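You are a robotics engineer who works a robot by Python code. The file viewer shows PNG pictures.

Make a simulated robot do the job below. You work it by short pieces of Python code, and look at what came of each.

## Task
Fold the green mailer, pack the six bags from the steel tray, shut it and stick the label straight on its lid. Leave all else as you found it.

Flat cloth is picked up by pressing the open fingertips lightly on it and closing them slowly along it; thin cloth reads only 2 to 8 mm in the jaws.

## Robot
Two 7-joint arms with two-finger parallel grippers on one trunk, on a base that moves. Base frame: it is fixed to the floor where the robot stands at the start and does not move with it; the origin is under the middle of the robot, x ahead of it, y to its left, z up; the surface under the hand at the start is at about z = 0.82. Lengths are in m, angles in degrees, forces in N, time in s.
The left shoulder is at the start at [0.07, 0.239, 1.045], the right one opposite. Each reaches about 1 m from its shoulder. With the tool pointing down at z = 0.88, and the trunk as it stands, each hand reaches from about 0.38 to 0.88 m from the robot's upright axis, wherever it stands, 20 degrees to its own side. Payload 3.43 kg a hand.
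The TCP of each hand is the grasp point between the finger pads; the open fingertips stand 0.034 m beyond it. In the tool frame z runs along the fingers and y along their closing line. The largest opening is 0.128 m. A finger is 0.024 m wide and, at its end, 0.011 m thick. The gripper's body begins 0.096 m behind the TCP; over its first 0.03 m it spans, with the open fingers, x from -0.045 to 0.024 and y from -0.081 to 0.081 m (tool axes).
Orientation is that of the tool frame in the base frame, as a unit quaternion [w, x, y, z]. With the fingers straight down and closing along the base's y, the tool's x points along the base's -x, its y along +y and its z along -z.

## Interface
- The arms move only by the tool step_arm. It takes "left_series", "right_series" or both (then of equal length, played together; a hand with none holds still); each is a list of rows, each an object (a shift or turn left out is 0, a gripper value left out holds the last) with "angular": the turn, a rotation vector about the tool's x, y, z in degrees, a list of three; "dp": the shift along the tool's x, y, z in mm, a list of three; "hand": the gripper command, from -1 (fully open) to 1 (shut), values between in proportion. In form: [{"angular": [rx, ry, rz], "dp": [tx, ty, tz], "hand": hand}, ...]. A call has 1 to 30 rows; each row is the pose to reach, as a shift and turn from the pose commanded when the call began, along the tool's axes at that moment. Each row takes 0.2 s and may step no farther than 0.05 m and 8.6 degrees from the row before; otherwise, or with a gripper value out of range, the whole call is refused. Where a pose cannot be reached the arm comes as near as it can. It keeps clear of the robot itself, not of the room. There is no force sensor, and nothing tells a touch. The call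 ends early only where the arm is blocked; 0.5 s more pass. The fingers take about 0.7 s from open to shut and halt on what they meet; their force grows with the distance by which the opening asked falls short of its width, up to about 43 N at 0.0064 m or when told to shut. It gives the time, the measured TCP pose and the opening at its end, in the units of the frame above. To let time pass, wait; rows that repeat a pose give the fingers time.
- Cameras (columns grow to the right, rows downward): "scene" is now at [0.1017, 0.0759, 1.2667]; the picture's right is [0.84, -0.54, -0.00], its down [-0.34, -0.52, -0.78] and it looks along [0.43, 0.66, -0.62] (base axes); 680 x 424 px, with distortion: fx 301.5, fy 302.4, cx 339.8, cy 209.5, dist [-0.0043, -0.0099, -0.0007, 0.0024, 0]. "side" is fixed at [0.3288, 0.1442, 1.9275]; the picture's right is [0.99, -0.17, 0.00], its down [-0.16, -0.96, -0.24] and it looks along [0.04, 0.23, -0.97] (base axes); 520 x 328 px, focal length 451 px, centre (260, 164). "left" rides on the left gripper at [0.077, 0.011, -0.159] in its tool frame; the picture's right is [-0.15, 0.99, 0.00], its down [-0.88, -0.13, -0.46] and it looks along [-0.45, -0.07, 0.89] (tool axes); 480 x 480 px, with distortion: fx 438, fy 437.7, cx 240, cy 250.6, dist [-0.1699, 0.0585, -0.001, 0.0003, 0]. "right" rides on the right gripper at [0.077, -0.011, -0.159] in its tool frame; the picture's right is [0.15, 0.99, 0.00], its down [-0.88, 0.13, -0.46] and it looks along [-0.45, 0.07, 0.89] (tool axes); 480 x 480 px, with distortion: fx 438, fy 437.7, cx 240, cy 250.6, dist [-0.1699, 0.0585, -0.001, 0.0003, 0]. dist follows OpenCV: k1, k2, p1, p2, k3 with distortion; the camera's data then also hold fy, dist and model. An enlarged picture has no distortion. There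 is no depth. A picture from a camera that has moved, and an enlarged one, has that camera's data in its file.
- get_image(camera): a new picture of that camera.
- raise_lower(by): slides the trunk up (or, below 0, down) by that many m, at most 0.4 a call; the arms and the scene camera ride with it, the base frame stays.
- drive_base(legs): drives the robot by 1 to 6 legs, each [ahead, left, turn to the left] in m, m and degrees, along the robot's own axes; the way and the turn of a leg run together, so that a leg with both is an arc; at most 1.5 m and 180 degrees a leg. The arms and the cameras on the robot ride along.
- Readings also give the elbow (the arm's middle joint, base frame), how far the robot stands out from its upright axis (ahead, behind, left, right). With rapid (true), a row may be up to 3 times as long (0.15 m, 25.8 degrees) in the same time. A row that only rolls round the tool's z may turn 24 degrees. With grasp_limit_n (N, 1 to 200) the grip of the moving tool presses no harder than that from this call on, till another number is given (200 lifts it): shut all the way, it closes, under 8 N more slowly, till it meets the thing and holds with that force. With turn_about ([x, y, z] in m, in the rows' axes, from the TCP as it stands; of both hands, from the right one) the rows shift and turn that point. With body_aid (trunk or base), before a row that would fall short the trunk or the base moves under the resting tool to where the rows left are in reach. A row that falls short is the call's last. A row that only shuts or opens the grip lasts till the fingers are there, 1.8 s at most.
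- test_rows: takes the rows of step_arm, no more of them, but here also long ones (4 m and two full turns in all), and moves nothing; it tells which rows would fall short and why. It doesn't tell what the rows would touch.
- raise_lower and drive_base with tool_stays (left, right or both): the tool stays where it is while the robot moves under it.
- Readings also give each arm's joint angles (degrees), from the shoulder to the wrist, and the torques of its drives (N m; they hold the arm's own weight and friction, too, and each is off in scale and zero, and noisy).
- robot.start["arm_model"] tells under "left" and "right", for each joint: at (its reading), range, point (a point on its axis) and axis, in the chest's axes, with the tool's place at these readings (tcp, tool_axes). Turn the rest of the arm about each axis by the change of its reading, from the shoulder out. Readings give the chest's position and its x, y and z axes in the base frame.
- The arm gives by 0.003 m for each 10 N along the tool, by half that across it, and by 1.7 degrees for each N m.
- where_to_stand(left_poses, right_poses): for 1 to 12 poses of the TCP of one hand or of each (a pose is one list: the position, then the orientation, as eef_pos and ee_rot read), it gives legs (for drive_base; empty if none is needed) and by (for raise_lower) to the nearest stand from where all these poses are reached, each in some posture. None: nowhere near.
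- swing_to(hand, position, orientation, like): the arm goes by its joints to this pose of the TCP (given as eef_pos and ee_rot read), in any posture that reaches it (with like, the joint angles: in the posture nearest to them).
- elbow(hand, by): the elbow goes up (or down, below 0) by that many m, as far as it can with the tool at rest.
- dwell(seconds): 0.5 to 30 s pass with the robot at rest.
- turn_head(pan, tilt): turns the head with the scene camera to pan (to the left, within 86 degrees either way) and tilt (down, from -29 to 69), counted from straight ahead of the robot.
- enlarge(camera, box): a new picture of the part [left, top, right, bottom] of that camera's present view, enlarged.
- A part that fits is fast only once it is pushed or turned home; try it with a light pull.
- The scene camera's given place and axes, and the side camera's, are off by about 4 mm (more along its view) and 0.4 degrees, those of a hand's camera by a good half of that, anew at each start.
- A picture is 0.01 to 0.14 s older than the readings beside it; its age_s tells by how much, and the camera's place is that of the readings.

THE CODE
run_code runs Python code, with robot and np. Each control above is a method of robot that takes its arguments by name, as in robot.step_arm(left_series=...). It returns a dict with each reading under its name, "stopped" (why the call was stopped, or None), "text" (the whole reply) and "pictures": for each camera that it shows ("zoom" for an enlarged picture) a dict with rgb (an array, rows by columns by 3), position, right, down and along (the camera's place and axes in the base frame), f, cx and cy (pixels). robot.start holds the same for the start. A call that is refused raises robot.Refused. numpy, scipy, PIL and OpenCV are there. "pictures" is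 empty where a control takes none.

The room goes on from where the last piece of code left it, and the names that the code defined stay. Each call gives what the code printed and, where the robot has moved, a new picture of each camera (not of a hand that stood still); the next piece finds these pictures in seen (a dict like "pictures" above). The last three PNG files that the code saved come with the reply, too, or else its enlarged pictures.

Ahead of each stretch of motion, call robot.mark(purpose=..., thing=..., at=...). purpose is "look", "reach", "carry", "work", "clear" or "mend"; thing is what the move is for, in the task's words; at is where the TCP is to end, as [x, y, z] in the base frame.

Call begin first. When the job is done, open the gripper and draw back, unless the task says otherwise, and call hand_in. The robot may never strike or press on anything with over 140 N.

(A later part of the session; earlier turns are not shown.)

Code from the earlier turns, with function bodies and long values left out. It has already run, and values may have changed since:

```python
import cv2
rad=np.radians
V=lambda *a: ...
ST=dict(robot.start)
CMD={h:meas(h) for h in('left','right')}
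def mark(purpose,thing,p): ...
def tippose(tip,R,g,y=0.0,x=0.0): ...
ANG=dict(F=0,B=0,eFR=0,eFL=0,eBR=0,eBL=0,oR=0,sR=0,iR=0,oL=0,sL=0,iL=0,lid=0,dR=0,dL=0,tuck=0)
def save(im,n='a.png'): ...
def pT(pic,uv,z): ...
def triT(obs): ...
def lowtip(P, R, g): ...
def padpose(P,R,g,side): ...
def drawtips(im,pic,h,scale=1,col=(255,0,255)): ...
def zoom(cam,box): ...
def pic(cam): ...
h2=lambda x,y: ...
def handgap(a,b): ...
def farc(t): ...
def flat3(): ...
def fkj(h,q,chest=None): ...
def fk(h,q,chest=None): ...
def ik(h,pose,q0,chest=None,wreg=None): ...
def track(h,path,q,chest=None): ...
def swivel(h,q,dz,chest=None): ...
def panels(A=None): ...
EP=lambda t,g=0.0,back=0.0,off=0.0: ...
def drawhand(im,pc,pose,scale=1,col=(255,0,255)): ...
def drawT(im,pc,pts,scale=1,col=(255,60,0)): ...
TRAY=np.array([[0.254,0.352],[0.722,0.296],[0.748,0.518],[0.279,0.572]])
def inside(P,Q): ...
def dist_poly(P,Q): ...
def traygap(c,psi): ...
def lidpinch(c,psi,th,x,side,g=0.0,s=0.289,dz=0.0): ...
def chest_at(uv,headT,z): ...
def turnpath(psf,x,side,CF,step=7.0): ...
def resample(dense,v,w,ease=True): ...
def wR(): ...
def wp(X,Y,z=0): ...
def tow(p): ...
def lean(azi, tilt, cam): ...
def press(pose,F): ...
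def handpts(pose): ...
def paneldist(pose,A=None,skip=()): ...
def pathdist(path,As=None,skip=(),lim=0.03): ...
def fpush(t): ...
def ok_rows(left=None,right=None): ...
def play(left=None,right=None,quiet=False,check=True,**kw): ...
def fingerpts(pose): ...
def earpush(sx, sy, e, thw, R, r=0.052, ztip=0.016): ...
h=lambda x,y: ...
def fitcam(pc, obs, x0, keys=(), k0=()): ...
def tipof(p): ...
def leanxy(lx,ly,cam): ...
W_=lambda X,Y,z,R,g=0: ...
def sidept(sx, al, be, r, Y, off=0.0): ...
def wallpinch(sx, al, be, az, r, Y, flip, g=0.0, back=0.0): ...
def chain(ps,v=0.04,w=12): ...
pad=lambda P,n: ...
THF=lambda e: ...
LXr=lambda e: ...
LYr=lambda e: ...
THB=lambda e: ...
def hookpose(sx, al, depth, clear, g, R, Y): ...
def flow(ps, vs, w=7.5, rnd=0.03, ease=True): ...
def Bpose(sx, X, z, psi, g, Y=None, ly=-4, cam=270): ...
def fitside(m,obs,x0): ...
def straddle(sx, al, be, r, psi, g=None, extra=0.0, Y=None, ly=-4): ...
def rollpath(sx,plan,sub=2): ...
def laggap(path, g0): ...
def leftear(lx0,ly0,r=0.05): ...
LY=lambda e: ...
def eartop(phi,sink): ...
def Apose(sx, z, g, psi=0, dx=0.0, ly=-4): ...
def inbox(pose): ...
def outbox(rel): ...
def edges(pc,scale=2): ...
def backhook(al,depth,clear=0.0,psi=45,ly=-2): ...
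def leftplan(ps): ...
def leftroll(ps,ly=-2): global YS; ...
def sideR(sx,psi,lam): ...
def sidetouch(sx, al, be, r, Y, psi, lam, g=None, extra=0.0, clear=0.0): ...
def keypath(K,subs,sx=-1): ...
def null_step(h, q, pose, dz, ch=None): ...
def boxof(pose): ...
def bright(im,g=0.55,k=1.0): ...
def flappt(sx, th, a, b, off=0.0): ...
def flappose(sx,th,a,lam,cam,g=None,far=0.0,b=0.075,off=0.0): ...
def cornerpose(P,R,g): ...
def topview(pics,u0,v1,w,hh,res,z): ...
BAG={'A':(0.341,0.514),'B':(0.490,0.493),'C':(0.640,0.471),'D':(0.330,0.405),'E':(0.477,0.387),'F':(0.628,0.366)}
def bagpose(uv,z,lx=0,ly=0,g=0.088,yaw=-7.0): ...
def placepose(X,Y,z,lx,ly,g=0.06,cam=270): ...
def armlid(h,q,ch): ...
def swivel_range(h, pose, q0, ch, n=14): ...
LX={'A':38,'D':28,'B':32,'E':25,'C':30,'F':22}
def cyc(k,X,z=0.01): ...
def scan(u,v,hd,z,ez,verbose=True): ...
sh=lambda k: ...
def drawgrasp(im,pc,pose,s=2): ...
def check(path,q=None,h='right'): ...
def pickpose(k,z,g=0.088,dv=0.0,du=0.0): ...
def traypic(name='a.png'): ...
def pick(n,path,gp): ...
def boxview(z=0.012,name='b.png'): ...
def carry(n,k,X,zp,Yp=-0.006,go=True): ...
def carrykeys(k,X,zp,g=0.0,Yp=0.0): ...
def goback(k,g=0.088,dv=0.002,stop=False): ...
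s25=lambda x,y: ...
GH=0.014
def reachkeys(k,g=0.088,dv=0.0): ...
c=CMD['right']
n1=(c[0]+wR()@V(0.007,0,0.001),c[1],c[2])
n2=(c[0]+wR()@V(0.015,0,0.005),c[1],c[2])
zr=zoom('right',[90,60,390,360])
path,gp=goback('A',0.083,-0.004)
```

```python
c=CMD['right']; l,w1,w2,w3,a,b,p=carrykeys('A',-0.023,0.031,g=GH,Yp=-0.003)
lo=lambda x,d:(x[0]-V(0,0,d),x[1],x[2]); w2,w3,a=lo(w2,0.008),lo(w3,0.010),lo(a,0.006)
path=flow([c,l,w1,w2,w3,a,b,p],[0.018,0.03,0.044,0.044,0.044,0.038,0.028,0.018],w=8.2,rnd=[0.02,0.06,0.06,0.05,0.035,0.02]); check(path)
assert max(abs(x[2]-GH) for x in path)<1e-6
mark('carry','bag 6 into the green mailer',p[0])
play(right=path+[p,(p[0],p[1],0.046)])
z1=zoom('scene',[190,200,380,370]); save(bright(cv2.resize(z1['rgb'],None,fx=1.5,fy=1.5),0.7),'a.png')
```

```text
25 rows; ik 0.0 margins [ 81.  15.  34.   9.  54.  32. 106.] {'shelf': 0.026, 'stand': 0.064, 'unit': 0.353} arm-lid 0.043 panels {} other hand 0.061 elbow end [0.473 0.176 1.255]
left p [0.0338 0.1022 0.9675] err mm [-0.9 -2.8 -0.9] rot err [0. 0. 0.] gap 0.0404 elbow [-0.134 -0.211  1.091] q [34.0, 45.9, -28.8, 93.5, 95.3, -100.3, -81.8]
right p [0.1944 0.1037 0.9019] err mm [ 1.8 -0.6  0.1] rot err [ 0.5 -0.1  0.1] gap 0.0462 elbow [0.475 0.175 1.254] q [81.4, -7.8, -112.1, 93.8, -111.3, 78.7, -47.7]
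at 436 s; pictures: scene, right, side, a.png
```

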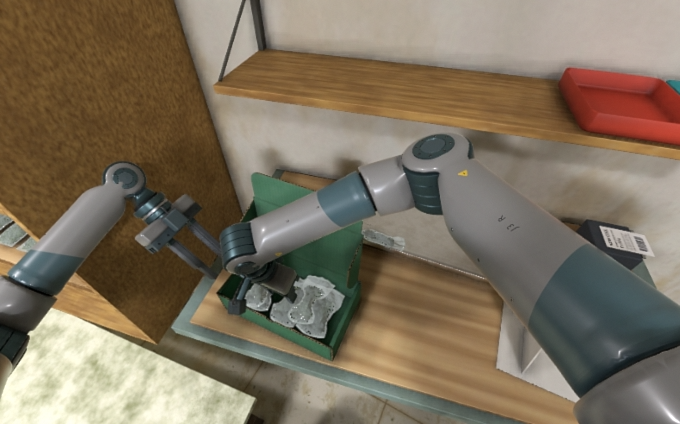

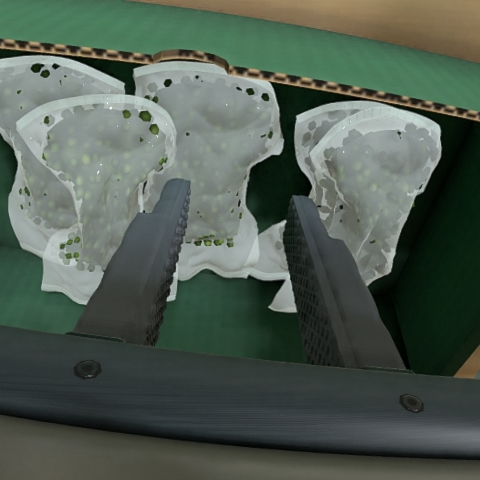

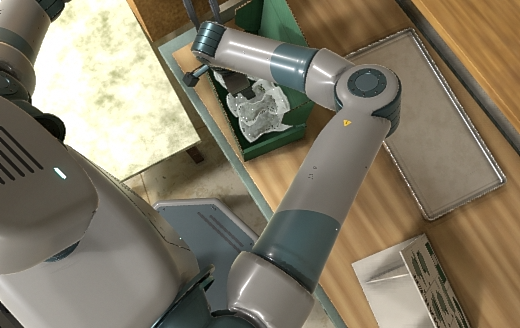

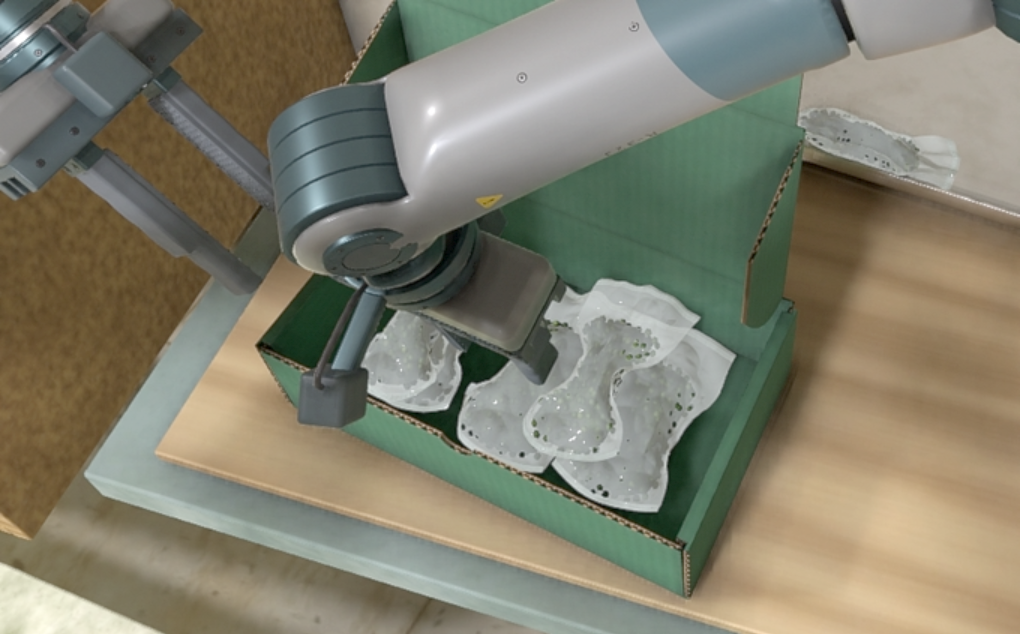

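```python
zb=zoom('scene',[350,218,420,265]); save(bright(cv2.resize(zb['rgb'],None,fx=1.6,fy=1.6,interpolation=cv2.INTER_CUBIC),0.8),'b.png')
im=bright(topview([zb],0.28,0.46,0.24,0.17,0.0003,0.848),0.8)
for u in np.arange(0.30,0.52,0.04):
    x=int(round((u-0.28)/0.0003)); cv2.line(im,(x,0),(x,10),(255,255,0),1); cv2.putText(im,'%.2f'%u,(x-15,24),0,0.4,(255,255,0),1)
for v in np.arange(0.32,0.46,0.04):
    y=int(round((0.46-v)/0.0003)); cv2.line(im,(0,y),(10,y),(255,255,0),1); cv2.putText(im,'%.2f'%v,(12,y+4),0,0.4,(255,255,0),1)
save(im,'a.png')
pd=pic('side'); im=cv2.resize(pd['rgb'],None,fx=2.5,fy=2.5,interpolation=cv2.INTER_CUBIC); drawT(im,pd,[(a_,b_,0.85) for a_,b_ in list(TRAY)+[TRAY[0]]],2.5); save(im,'c.png')
```

```text
at 436 s; pictures: b.png, a.png, c.png
```

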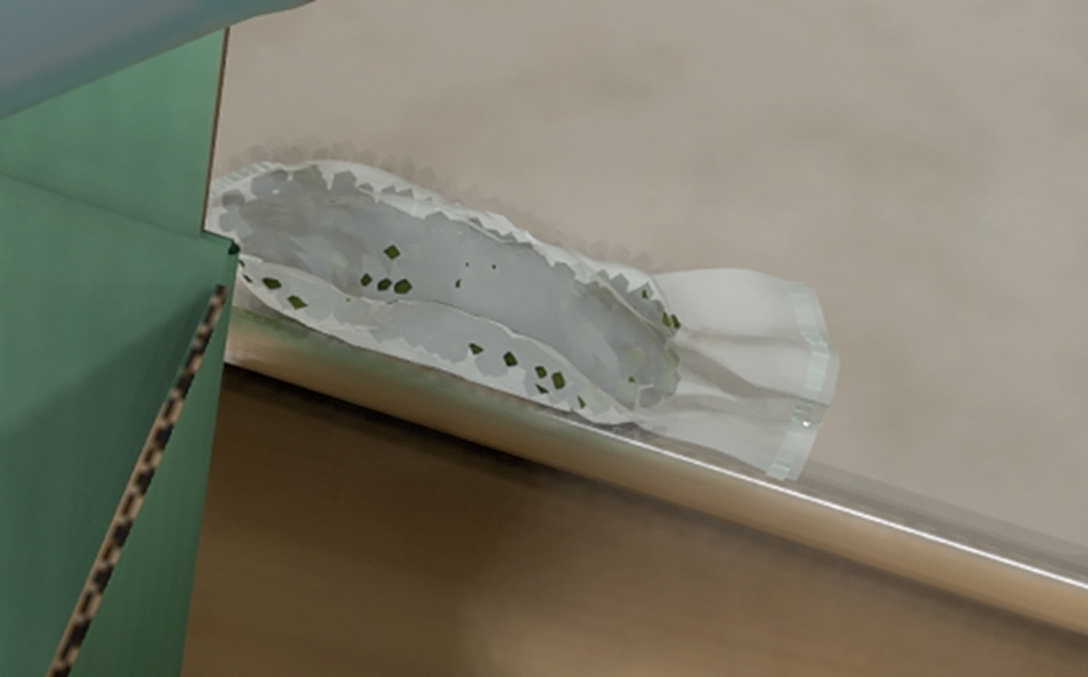

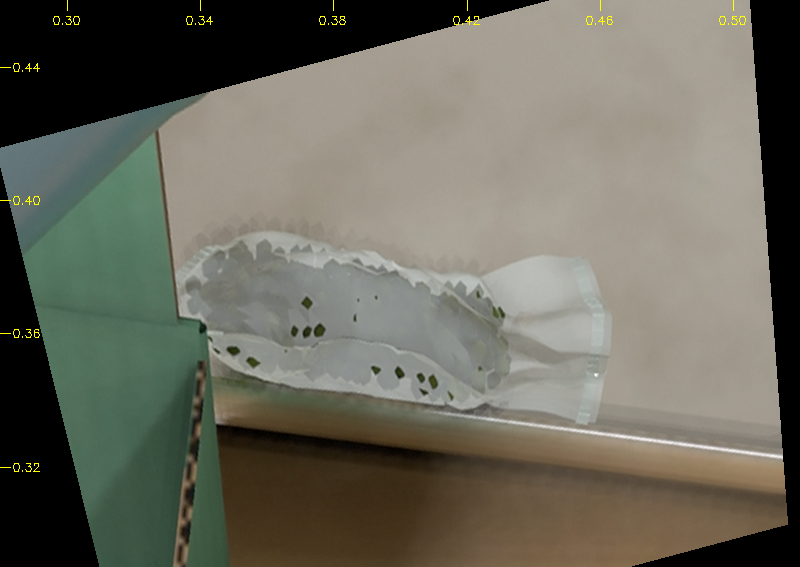

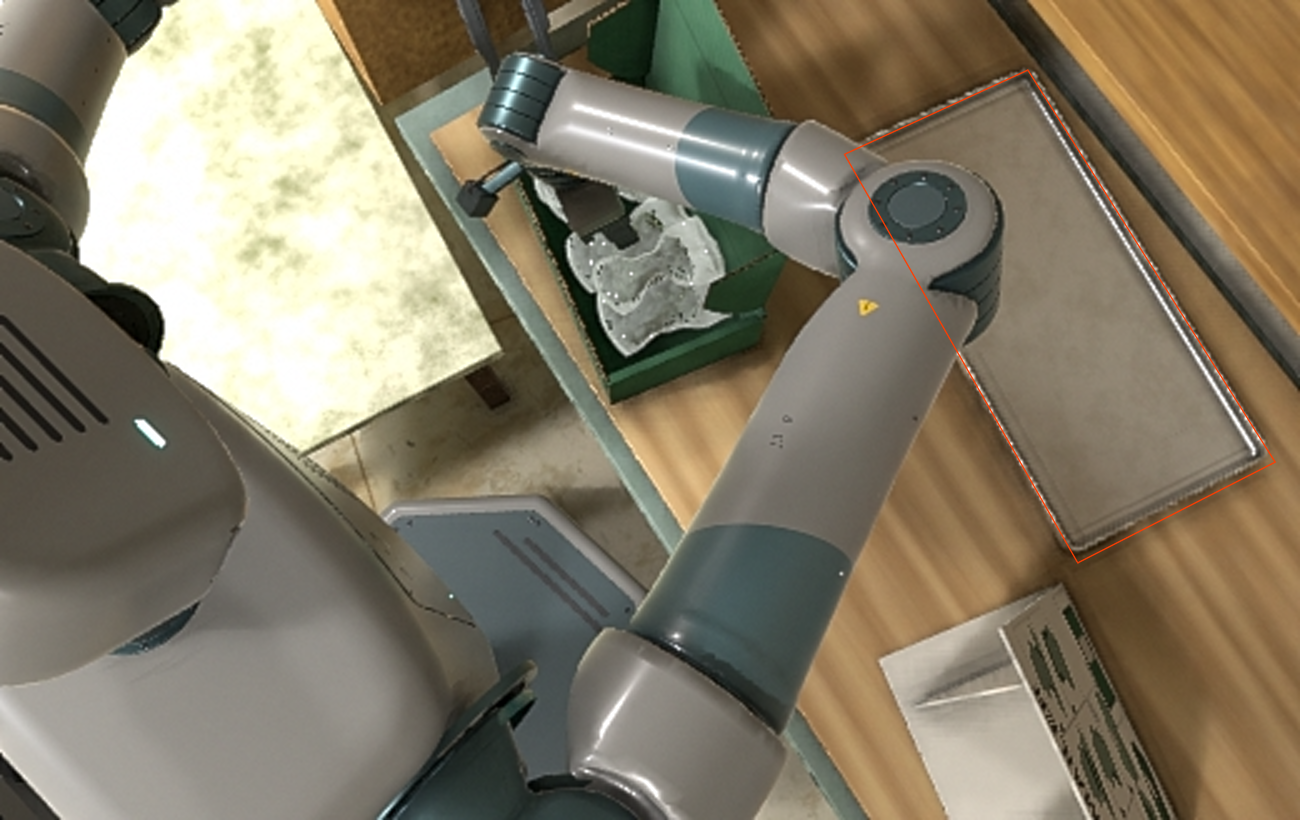

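```python
c=CMD['right']; t=tipof(c); BAG['G']=(0.385,0.372); LX['G']=14
pg=pickpose('G',0.878,g=0.06,dv=-0.006,du=0.003)
a=W_(t[0]+0.006,-0.028,0.112,leanxy(2,-12,270),c[2]); w3=W_(0.15,-0.055,0.118,leanxy(3,-4,254),0.055); w2=W_(0.243,0.04,0.115,leanxy(5,0,226),0.06)
w1=lowtip(V(0.445,0.27,0.905),leanxy(12,0,192),0.06)
path=flow([c,a,w3,w2,w1,pg],[0.028,0.04,0.045,0.045,0.04,0.028],w=8.2,rnd=[0.03,0.05,0.06,0.05]); check(path)
mark('mend','bag 6 that slipped back into the tray',pg[0]); play(right=path)
zr=zoom('right',[70,30,410,370]); im=drawtips(cv2.resize(zr['rgb'],None,fx=2,fy=2,interpolation=cv2.INTER_CUBIC),zr,'right',2)
drawgrasp(im,zr,pickpose('G',0.8345,g=0.06)); save(bright(im,0.8),'a.png')
zb=zoom('scene',[350,210,420,265]); save(bright(cv2.resize(zb['rgb'],None,fx=1.6,fy=1.6,interpolation=cv2.INTER_CUBIC),0.8),'b.png'); boxview(0.03,'c.png')
```

```text
18 rows; ik 0.0 margins [ 83.  15.  36.  11.  54.  32. 124.] {'shelf': 0.022, 'stand': 0.097, 'unit': 0.355} arm-lid 0.05 panels {} other hand 0.072 elbow end [0.744 0.211 1.231]
left p [0.034  0.1022 0.9675] err mm [-0.7 -2.8 -0.9] rot err [0.1 0.1 0.2] gap 0.0404 elbow [-0.131 -0.213  1.088] q [34.2, 46.1, -28.6, 93.8, 95.7, -100.6, -81.6]
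right p [0.3965 0.3636 0.9138] err mm [ 0.3 -1.4 -0.1] rot err [ 0.3 -0.3  0. ] gap 0.0597 elbow [0.75  0.211 1.231] q [76.6, 29.8, -96.2, 83.1, -97.5, 62.4, -14.0]
at 440 s; pictures: scene, right, side, a.png, b.png, c.png
```

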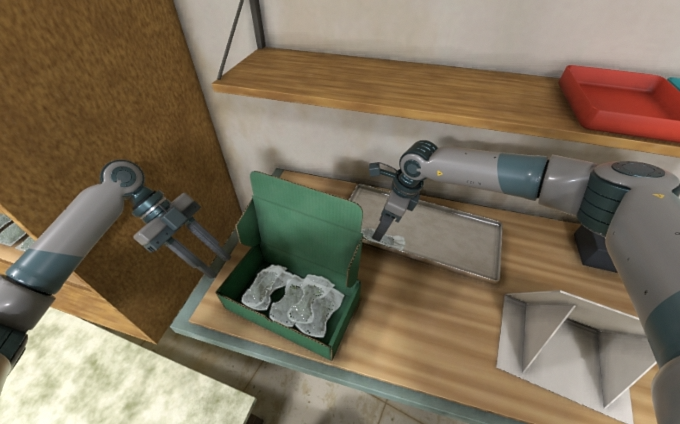

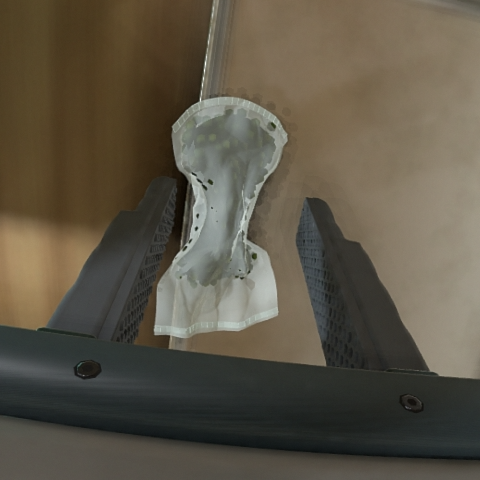

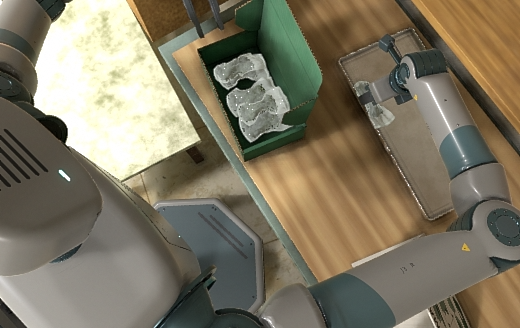

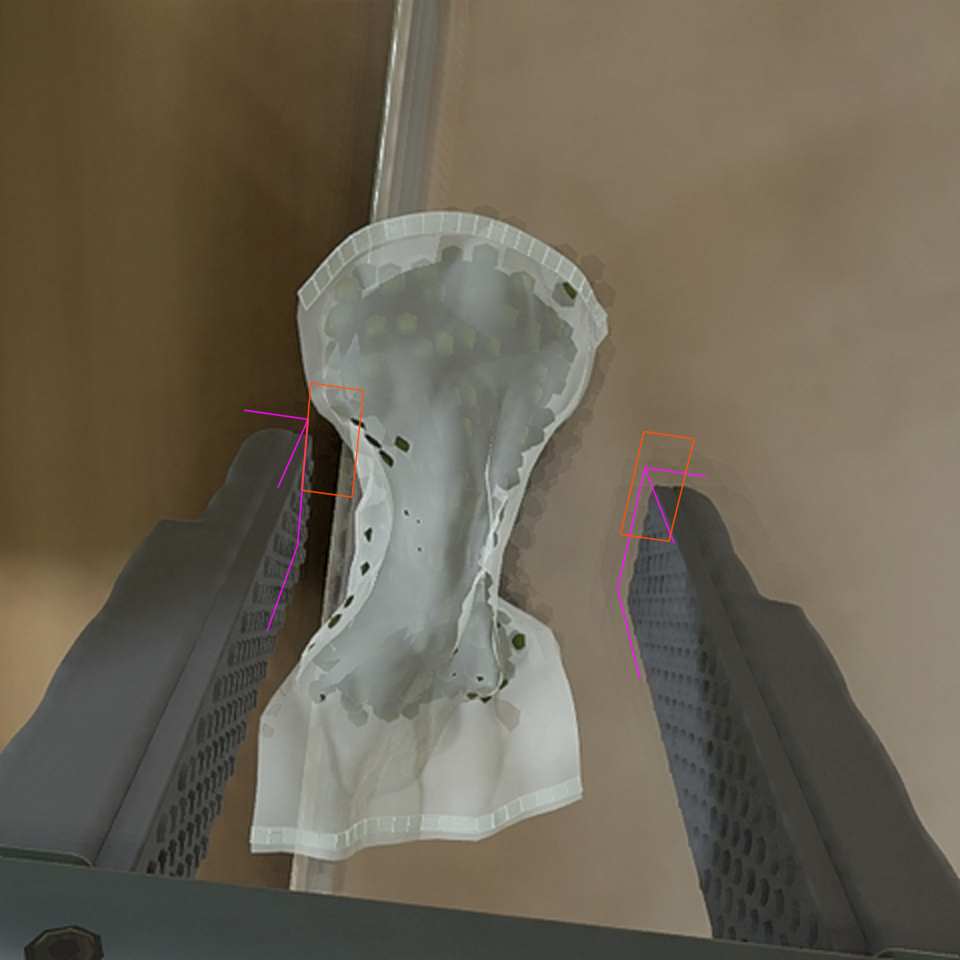

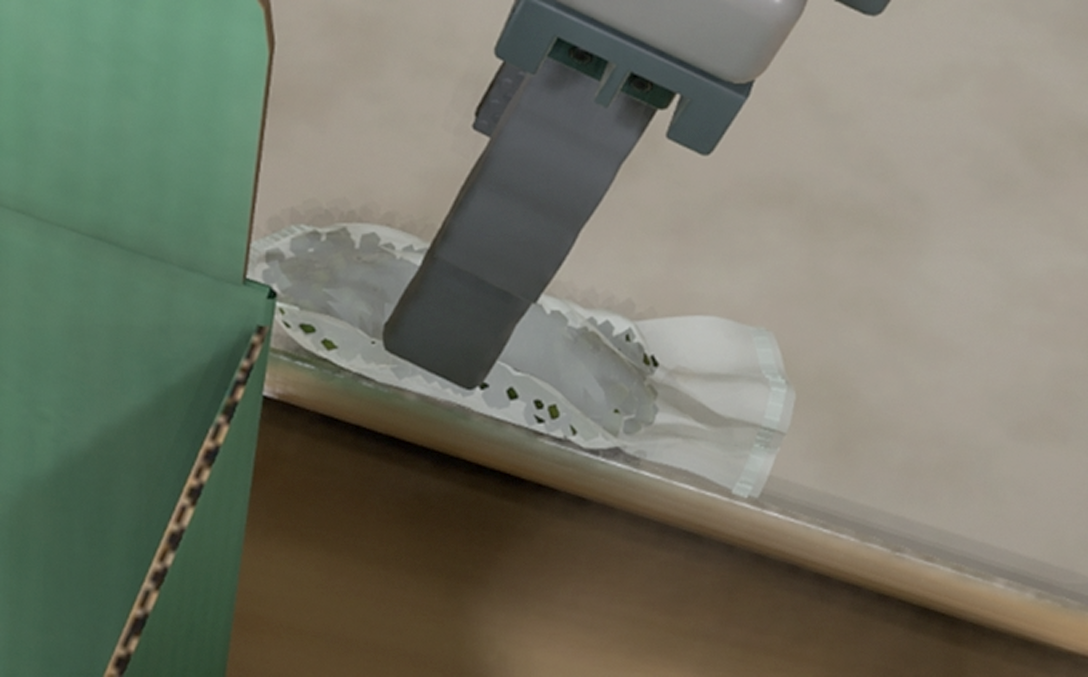

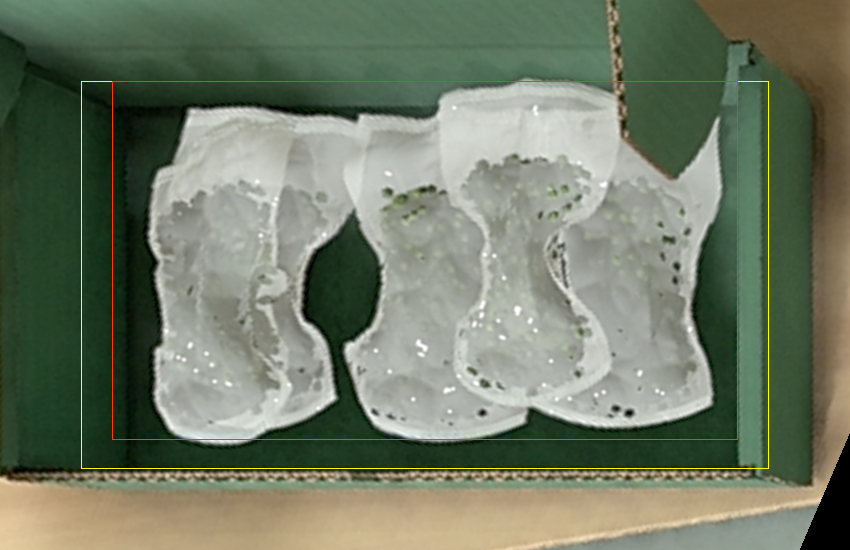

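```python
s16=lambda x,y:((x+0.5)/1.6-0.5,(y+0.5)/1.6-0.5)
for n,(a_,b_) in dict(p1=((365,568),(512,393)),p2=((348,602),(552,411)),p3=((334,621),(572,431)),flapfront=((252,852),(748,497)),flapback=((581,797),(765,329)),backcorn=((518,640),(651,360))).items():
    print(n,*triT([(zr,h(*a_)),(zb,s16(*b_))]))
for z in(0.846,0.85,0.854): print(z,[pT(zr,h(*x),z).round(3).ravel()[:2].tolist() for x in[(398,20),(372,215),(330,590),(297,860)]],[pT(zb,s16(*x),z).round(3).ravel()[:2].tolist() for x in[(600,447),(900,555)]])
print([pT(zr,h(*x),0.853).round(3).ravel()[:2].tolist() for x in[(362,530),(505,545),(440,213),(420,843)]])
```

```text
p1 [0.4024 0.3442 0.8545] [0.0026 0.0026]
p2 [0.4108 0.341  0.8545] [0.0013 0.0013]
p3 [0.4158 0.338  0.8524] [0.0009 0.0009]
flapfront [0.4586 0.3211 0.8663] [0.0037 0.0037]
flapback [0.4575 0.392  0.8397] [0.0032 0.0032]
backcorn [0.4279 0.3793 0.831 ] [0.0022 0.0022]
0.846 [[0.3, 0.351], [0.336, 0.346], [0.411, 0.337], [0.474, 0.329]] [[0.422, 0.34], [0.491, 0.327]]
0.85 [[0.301, 0.351], [0.336, 0.346], [0.411, 0.337], [0.472, 0.329]] [[0.422, 0.337], [0.491, 0.324]]
0.854 [[0.302, 0.351], [0.336, 0.346], [0.41, 0.338], [0.47, 0.33]] [[0.422, 0.334], [0.491, 0.321]]
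[[0.397, 0.344], [0.4, 0.373], [0.336, 0.359], [0.466, 0.357]]
at 440 s; pictures: none, as the robot has not moved
```

```python
c=CMD['right']; G=lambda v,z,g=0.055:bagpose((0.395+(v-0.3665)*0.12,v),z,14,g=g)
path=[G(0.365,0.866),G(0.3665,0.854),G(0.375,0.853),G(0.386,0.852),G(0.397,0.847),G(0.403,0.842),G(0.399,0.837),G(0.396,0.8345)]
check(path); mark('mend','bag 6 in the steel tray',path[-1][0]); play(right=path)
zr=zoom('right',[70,30,410,370]); save(bright(cv2.resize(zr['rgb'],None,fx=2,fy=2,interpolation=cv2.INTER_CUBIC),0.8),'a.png')
zb=zoom('scene',[350,205,420,260]); save(bright(cv2.resize(zb['rgb'],None,fx=1.6,fy=1.6,interpolation=cv2.INTER_CUBIC),0.8),'b.png')
```

```text
8 rows; ik 0.0 margins [ 95.  50.  51.  63.  67.  54. 147.] {'shelf': 0.03, 'stand': 0.075, 'unit': 0.593} arm-lid 0.147 panels {} other hand 0.363 elbow end [0.73  0.209 1.206]
left p [0.0341 0.1023 0.9676] err mm [-0.6 -2.7 -0.8] rot err [0.1 0.1 0. ] gap 0.0404 elbow [-0.131 -0.213  1.088] q [34.2, 46.1, -28.6, 93.8, 95.7, -100.6, -81.6]
right p [0.4077 0.3942 0.871 ] err mm [ 1.  -0.8  0.6] rot err [ 0.1 -0.2  0.2] gap 0.0552 elbow [0.735 0.206 1.207] q [73.0, 27.6, -95.4, 72.8, -95.7, 59.8, -22.7]
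at 442 s; pictures: scene, right, side, a.png, b.png
```

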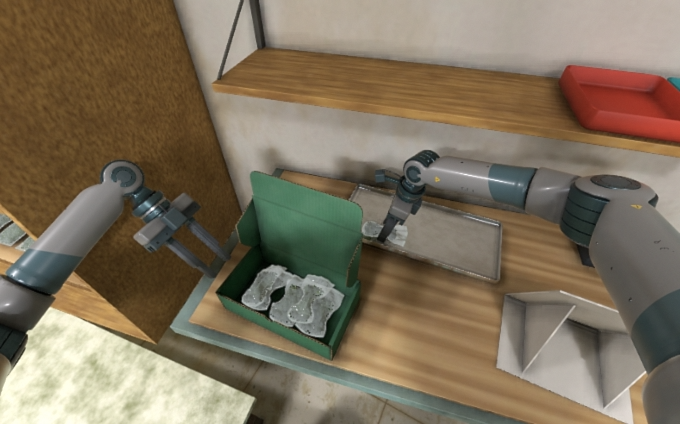

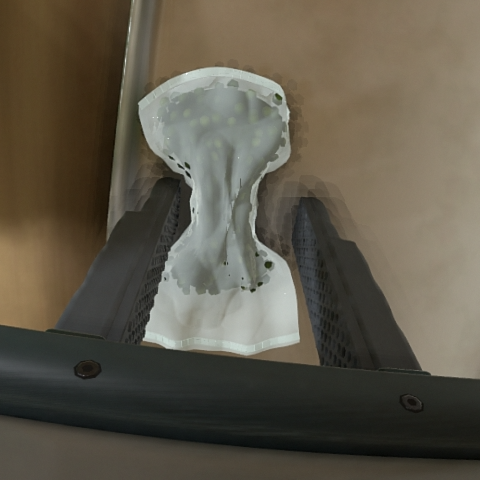

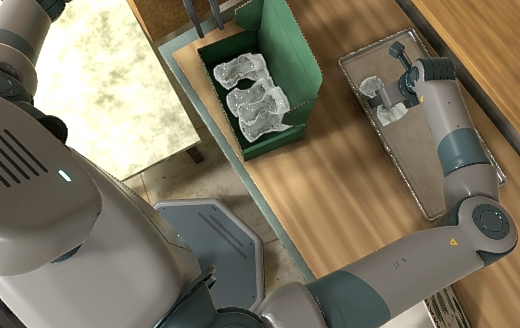

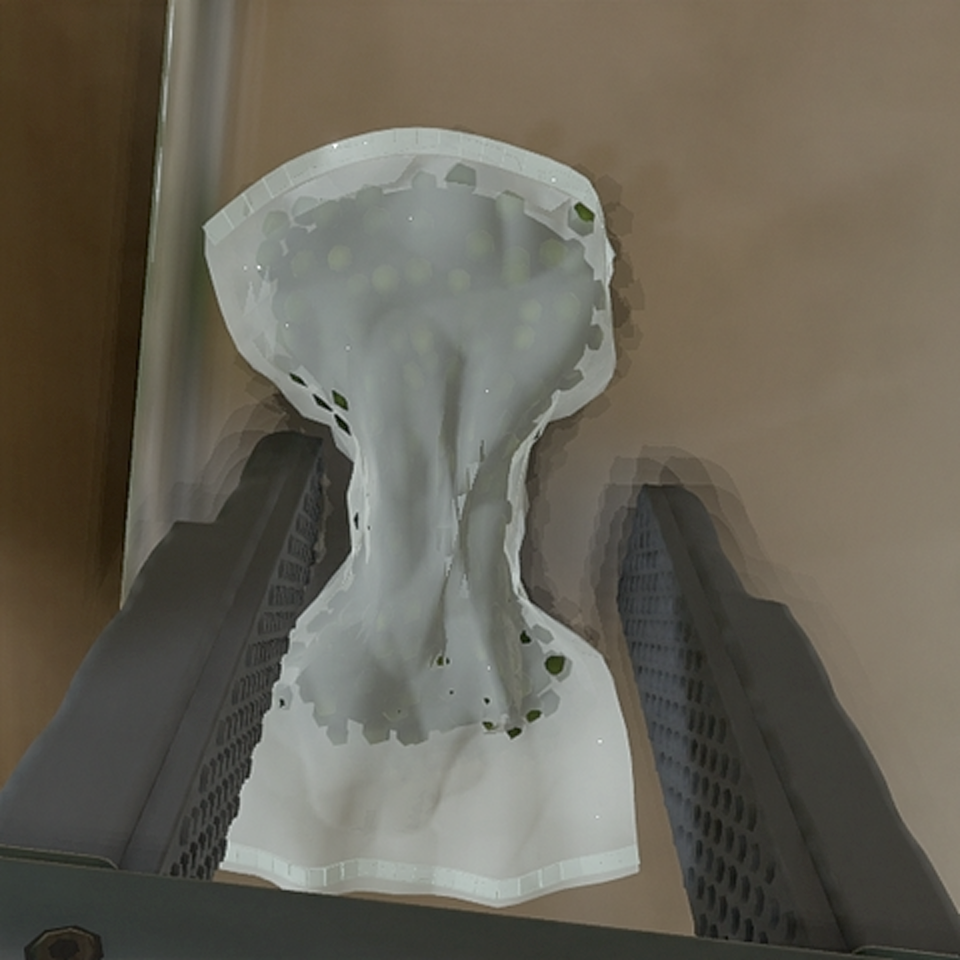

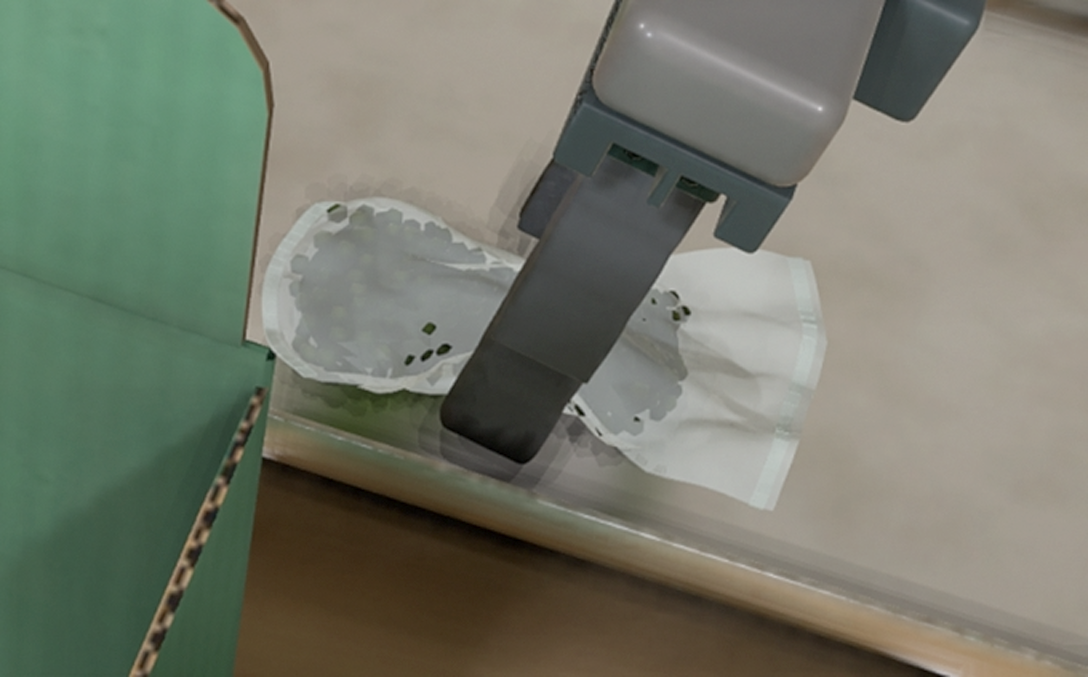

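```python
GH=0.008; c=CMD['right']; gp=(c[0]+V(-0.004,0,-0.0012),c[1],0.04)
play(right=[gp,(gp[0],gp[1],GH)],grasp_limit_n=9)
g1=ST['right_finger_gap']; pr0=pic('right')
l=bagpose((0.398,0.385),0.882,19,g=GH); w1=lowtip(V(0.455,0.275,0.925),leanxy(13,0,196),GH)
_,_,w2,w3,a,b,p=carrykeys('A',-0.023,0.031,g=GH,Yp=0.0)
path=flow([CMD['right'],l,w1,w2],[0.016,0.026,0.04,0.04],w=8.2,rnd=[0.015,0.06]); check(path)
assert max(abs(x[2]-GH) for x in path)<1e-6
if g1>0.0085:
    mark('carry','bag 6 into the green mailer',p[0]); play(right=path)
save(pr0['rgb'],'b.png')
```

```text
left p [0.034  0.1019 0.9677] err mm [-0.7 -3.1 -0.7] rot err [0.1 0.1 0. ] gap 0.0404 elbow [-0.131 -0.213  1.088] q [34.2, 46.1, -28.6, 93.7, 95.7, -100.6, -81.6]
right p [0.4041 0.3937 0.8716] err mm [ 1.4 -1.3  2.4] rot err [ 0.2 -0.4  0.1] gap 0.0127 elbow [0.732 0.206 1.212] q [73.0, 27.0, -95.4, 72.2, -95.7, 60.1, -22.7]
12 rows; ik 0.0 margins [ 84.  50.  45.   9.  58.  37. 149.] {'shelf': 0.016, 'stand': 0.076, 'unit': 0.597} arm-lid 0.117 panels {} other hand 0.371 elbow end [0.8   0.208 1.292]
left p [0.0342 0.1025 0.9676] err mm [-0.6 -2.5 -0.8] rot err [ 0.1 -0.1  0. ] gap 0.0404 elbow [-0.132 -0.211  1.086] q [34.2, 46.0, -28.7, 93.5, 95.6, -100.5, -81.8]
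right p [0.4634 0.1012 1.0043] err mm [-1.2  0.5 -1.2] rot err [ 0.2  0.  -0.3] gap 0.0083 elbow [0.803 0.204 1.293] q [85.4, 37.2, -102.0, 136.4, -106.7, 78.6, -12.4]
at 450 s; pictures: scene, right, side, b.png
```

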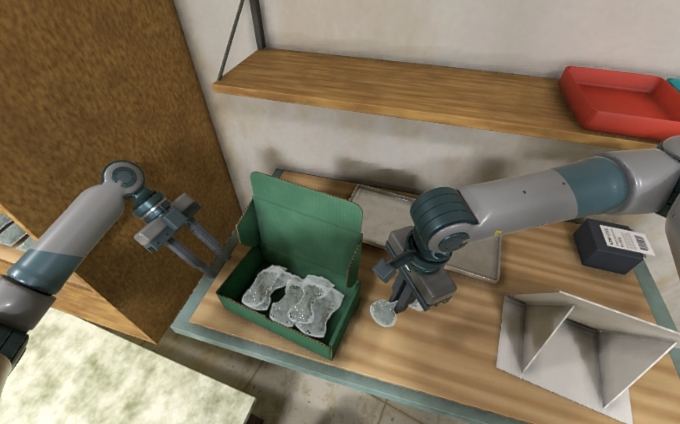

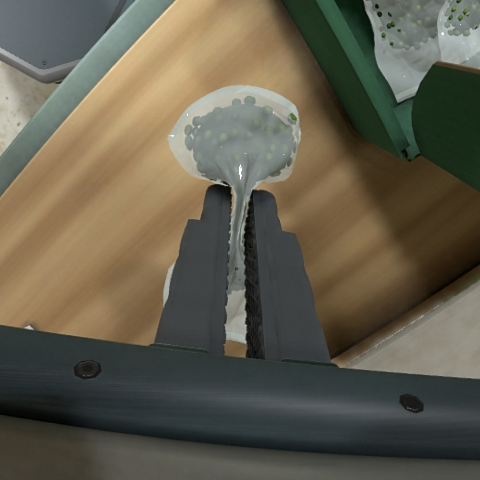

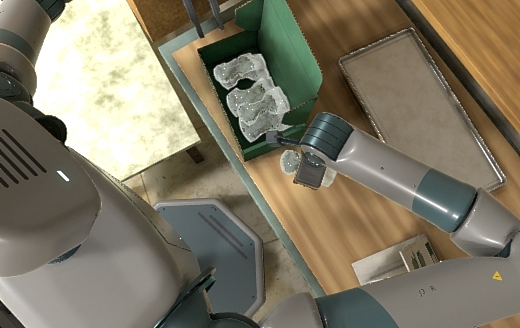

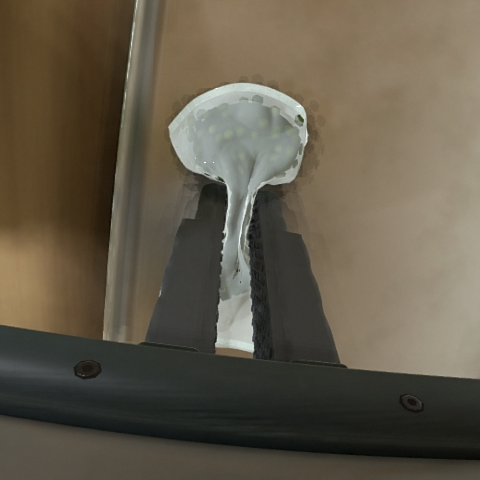

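```python
GH=0.004
_,_,w2,w3,a,b,p=carrykeys('A',-0.023,0.033,g=GH,Yp=-0.003)
c=CMD['right']; path=flow([(c[0],c[1],GH),w3,a,b,p],[0.04,0.042,0.038,0.028,0.018],w=8.2,rnd=[0.05,0.035,0.02]); check(path)
mark('carry','bag 6 into the green mailer',p[0])
play(right=path+[p,(p[0],p[1],0.044)])
z1=zoom('scene',[190,200,380,370]); save(bright(cv2.resize(z1['rgb'],None,fx=1.5,fy=1.5),0.7),'a.png')
```

```text
12 rows; ik 0.0 margins [ 81.  15.  35.   8.  54.  30. 123.] {'shelf': 0.066, 'stand': 0.141, 'unit': 0.353} arm-lid 0.043 panels {} other hand 0.062 elbow end [0.475 0.176 1.253]
left p [0.0336 0.1022 0.9674] err mm [-1.1 -2.8 -1. ] rot err [ 0.1 -0.1  0. ] gap 0.0404 elbow [-0.132 -0.208  1.086] q [34.3, 46.0, -28.7, 93.9, 95.6, -100.6, -81.4]
right p [0.1921 0.1034 0.9033] err mm [-0.5 -0.9 -0.5] rot err [ 0.1 -0.3  0.1] gap 0.0442 elbow [0.475 0.175 1.253] q [81.8, -8.0, -111.6, 93.5, -110.3, 79.1, -48.1]
at 454 s; pictures: scene, right, side, a.png
```

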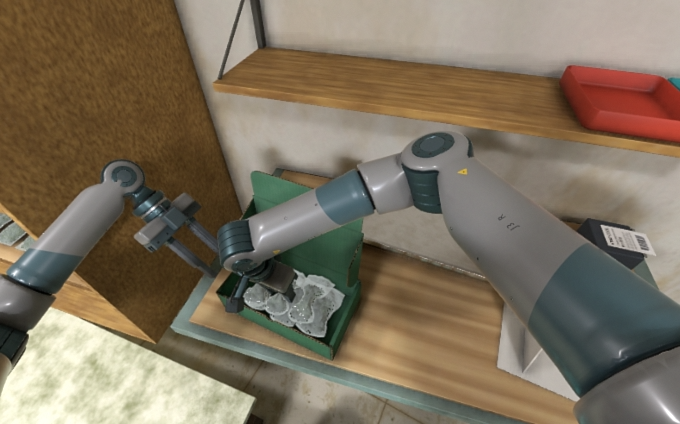

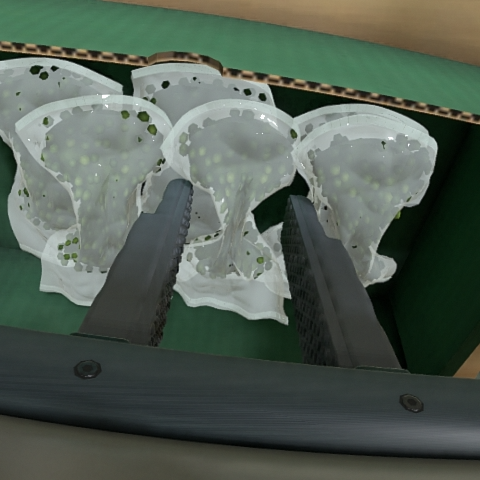

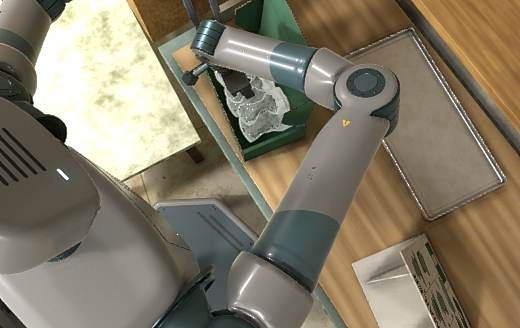

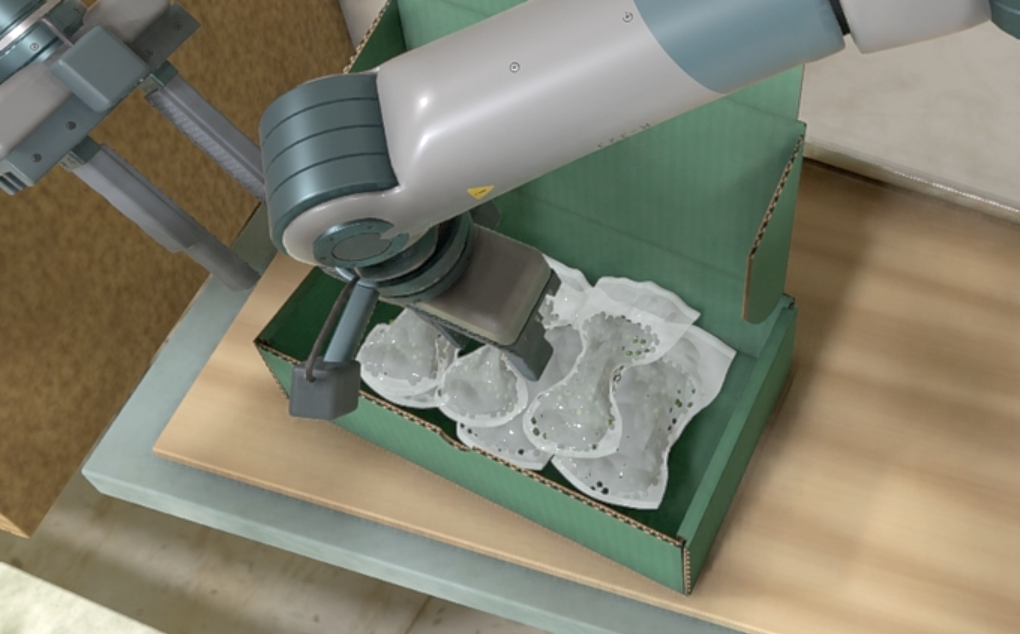

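```python
def tuckpt(ph,t,r,s=0.0):
    P=panels()['lid']; H=(tow(P[0])+tow(P[1]))/2; ps=rad(ph+t)
    return V(0,H[1],H[2])+0.154*V(0,-np.sin(rad(ph)),np.cos(rad(ph)))+r*V(0,-np.sin(ps),np.cos(ps))+s*V(0,np.cos(ps),np.sin(ps))
XR=-0.05; RP=0.049
def tpinch(ph,t,g=0.0,r=None,up=0.0): return tippose(wp(*(tuckpt(ph,t,(RP if r is None else r))+V(XR,0,up))),leanxy(0,-(ph+t),180),g)
def tpush(ph,t,lam,g,r=None,off=0.0):
    R=leanxy(0,-lam,180); Rw=wR().T@R; sy=1 if (Rw[:,1]@V(0,np.cos(rad(lam)),np.sin(rad(lam))))>0 else -1
    e=Rw[:,1]*sy; ps=rad(ph+t); n=V(0,np.cos(ps),np.sin(ps)); P=tuckpt(ph,t,RP if r is None else r,0.0015+off)+V(XR,0,0)
    P=P-n*min(0,0.009*(e@n)); return padpose(wp(*P),R,g,sy)
AN=lambda ph,t:{'lid':ph+90-ANG['B'],'tuck':t}
ph0=ANG['B']-90+ANG['lid']; t0_=ANG['tuck']; print(ph0,t0_)
KP=[(-1,80,72,0.03),(8,84,66,0.05),(20,90,58,0.06),(35,97,50,0.06),(48,103,46,0.06),(57,107,45,0.06),(67,104,45,0.06),(69,101,45,0.06)]
c=CMD['right']; qR=np.array(ST['right_joint angles'])
r1=W_(-0.025,-0.024,0.11,leanxy(0,-12,268),0.044); r2=W_(-0.035,0.0,0.22,leanxy(0,-8,228),0.044); r3=W_(-0.047,0.06,0.33,leanxy(0,-2,190),0.044)
pre=tpinch(ph0,t0_,0.044,r=0.088)
pA=flow([c,r1,r2,r3,pre],[0.025,0.04,0.045,0.035,0.025],w=8.2,rnd=[0.03,0.05,0.03]); q=check(pA)
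pB=[tpinch(ph0,t0_)]+[tpinch(ph0+(-3-ph0)*s,t0_+(78-t0_)*s) for s in np.linspace(0,1,10)[1:]]+[tpush(*k) for k in KP]
Q,e,mg,cl=track('right',pB,q); print(e,mg.round(),cl); print(Q[::2].round()); print([fk('right',x)[0][[3,5]].round(2).tolist() for x in Q[::4]])
for k in KP: print(k,tuckpt(k[0],k[1],0.074).round(3),pathdist([tpush(*k)],AN(k[0],k[1])))
cL=CMD['left']; qL=np.array(ST['left_joint angles'])
for lam,X in((60,-0.06),(52,-0.075)):
    stop=tippose(wp(X,0.0825+0.016,0.036),leanxy(-lam,1.5,180),0.0)
    l1=W_(-0.172,0.05,0.085,leanxy(-46,0,180),0.02); l2=W_(-0.16,0.122,0.05,leanxy(-lam+6,0,180),0.0); l3=(stop[0]+wR()@V(0,0.014,0),stop[1],0.0)
    pL=flow([cL,l1,l2,l3,stop],[0.03,0.035,0.03,0.018,0.008],rnd=[0.03,0.03,0.008]); check(pL,h='left'); print(track('left',pL,qL)[0][-1].round(),min(handgap(p,stop) for p in pB))
```

```text
-5.676339219362032 2.5557880987120662
15 rows; ik 0.0 margins [ 71.  15.  36.  46.  55.  19. 124.] {'shelf': 0.033, 'stand': 0.207, 'unit': 0.324} arm-lid 0.049 panels {'tuck': (0.017, 11)} other hand 0.07 elbow end [0.52  0.2   1.385]
0.36801765027117855 [ 66.   0.  29.  42.  24.   0. 116.] {'unit': 0.293, 'shelf': 0.027, 'wall': 0.299, 'bench': 0.361, 'stand': 0.234}
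[[  95.   -0.  -87.   75.  -83.   93.   10.]
 [  99.   -3.  -93.   87.  -94.   93.   25.]
 [ 103.   -9. -100.   95. -103.   96.   38.]
 [ 104.  -18. -109.   99. -111.  103.   50.]
 [  98.  -23. -114.  100. -124.  115.   55.]
 [  95.  -23. -117.  101. -129.  115.   56.]
 [  86.  -23. -110.  102. -127.  115.   56.]
 [  74.  -23. -108.   99. -132.  115.   54.]
 [  66.  -23. -109.   95. -140.  115.   51.]]
[[[0.52, 0.2, 1.36], [0.19, 0.23, 1.39]], [[0.46, 0.17, 1.41], [0.16, 0.05, 1.34]], [[0.38, 0.12, 1.36], [0.15, -0.07, 1.21]], [[0.38, 0.12, 1.29], [0.16, -0.11, 1.18]], [[0.39, 0.08, 1.16], [0.14, -0.14, 1.11]]]
(-1, 80, 72, 0.03) [0.    0.011 0.249] {'tuck': (0.002, 0)}
(8, 84, 66, 0.05) [ 0.    -0.014  0.231] {'tuck': (0.001, 0)}
(20, 90, 58, 0.06) [ 0.    -0.041  0.2  ] {'tuck': (0.002, 0)}
(35, 97, 50, 0.06) [ 0.    -0.062  0.158] {'tuck': (0.002, 0)}
(48, 103, 46, 0.06) [ 0.    -0.069  0.119] {'F': (0.028, 0), 'tuck': (0.001, 0)}
(57, 107, 45, 0.06) [ 0.    -0.068  0.094] {'F': (0.028, 0), 'tuck': (0.001, 0)}
(67, 104, 45, 0.06) [ 0.    -0.072  0.068] {'F': (0.014, 0), 'tuck': (0.0, 0)}
(69, 101, 45, 0.06) [ 0.    -0.075  0.063] {'F': (0.009, 0), 'tuck': (0.0, 0)}
11 rows; ik 0.0 margins [103.  43. 111.  34.  68.  10.  62.] {'shelf': 0.144, 'stand': 0.531, 'unit': 0.078} arm-lid 0.113 panels {'B': (0.002, 10), 'eBR': (0.003, 10), 'lid': (0.001, 10), 'dR': (0.003, 10), 'oR': (0.005, 10), 'iR': (0.008, 10)} other hand 0.064 elbow end [-0.01  -0.07   1.054]
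[  44.   22.  -33.   52.   96. -101. -100.] 0.11918931767369521
11 rows; ik 0.0 margins [102.  46. 110.  47.  69.  11.  70.] {'shelf': 0.139, 'stand': 0.546, 'unit': 0.081} arm-lid 0.105 panels {'B': (0.002, 10), 'eBR': (0.002, 10), 'lid': (0.001, 10), 'dR': (0.002, 10), 'oR': (0.003, 10), 'iR': (0.008, 10)} other hand 0.063 elbow end [-0.024 -0.075  1.06 ]
[  45.   24.  -35.   59.   91. -100.  -95.] 0.11550870892232844
at 454 s; pictures: none, as the robot has not moved
```

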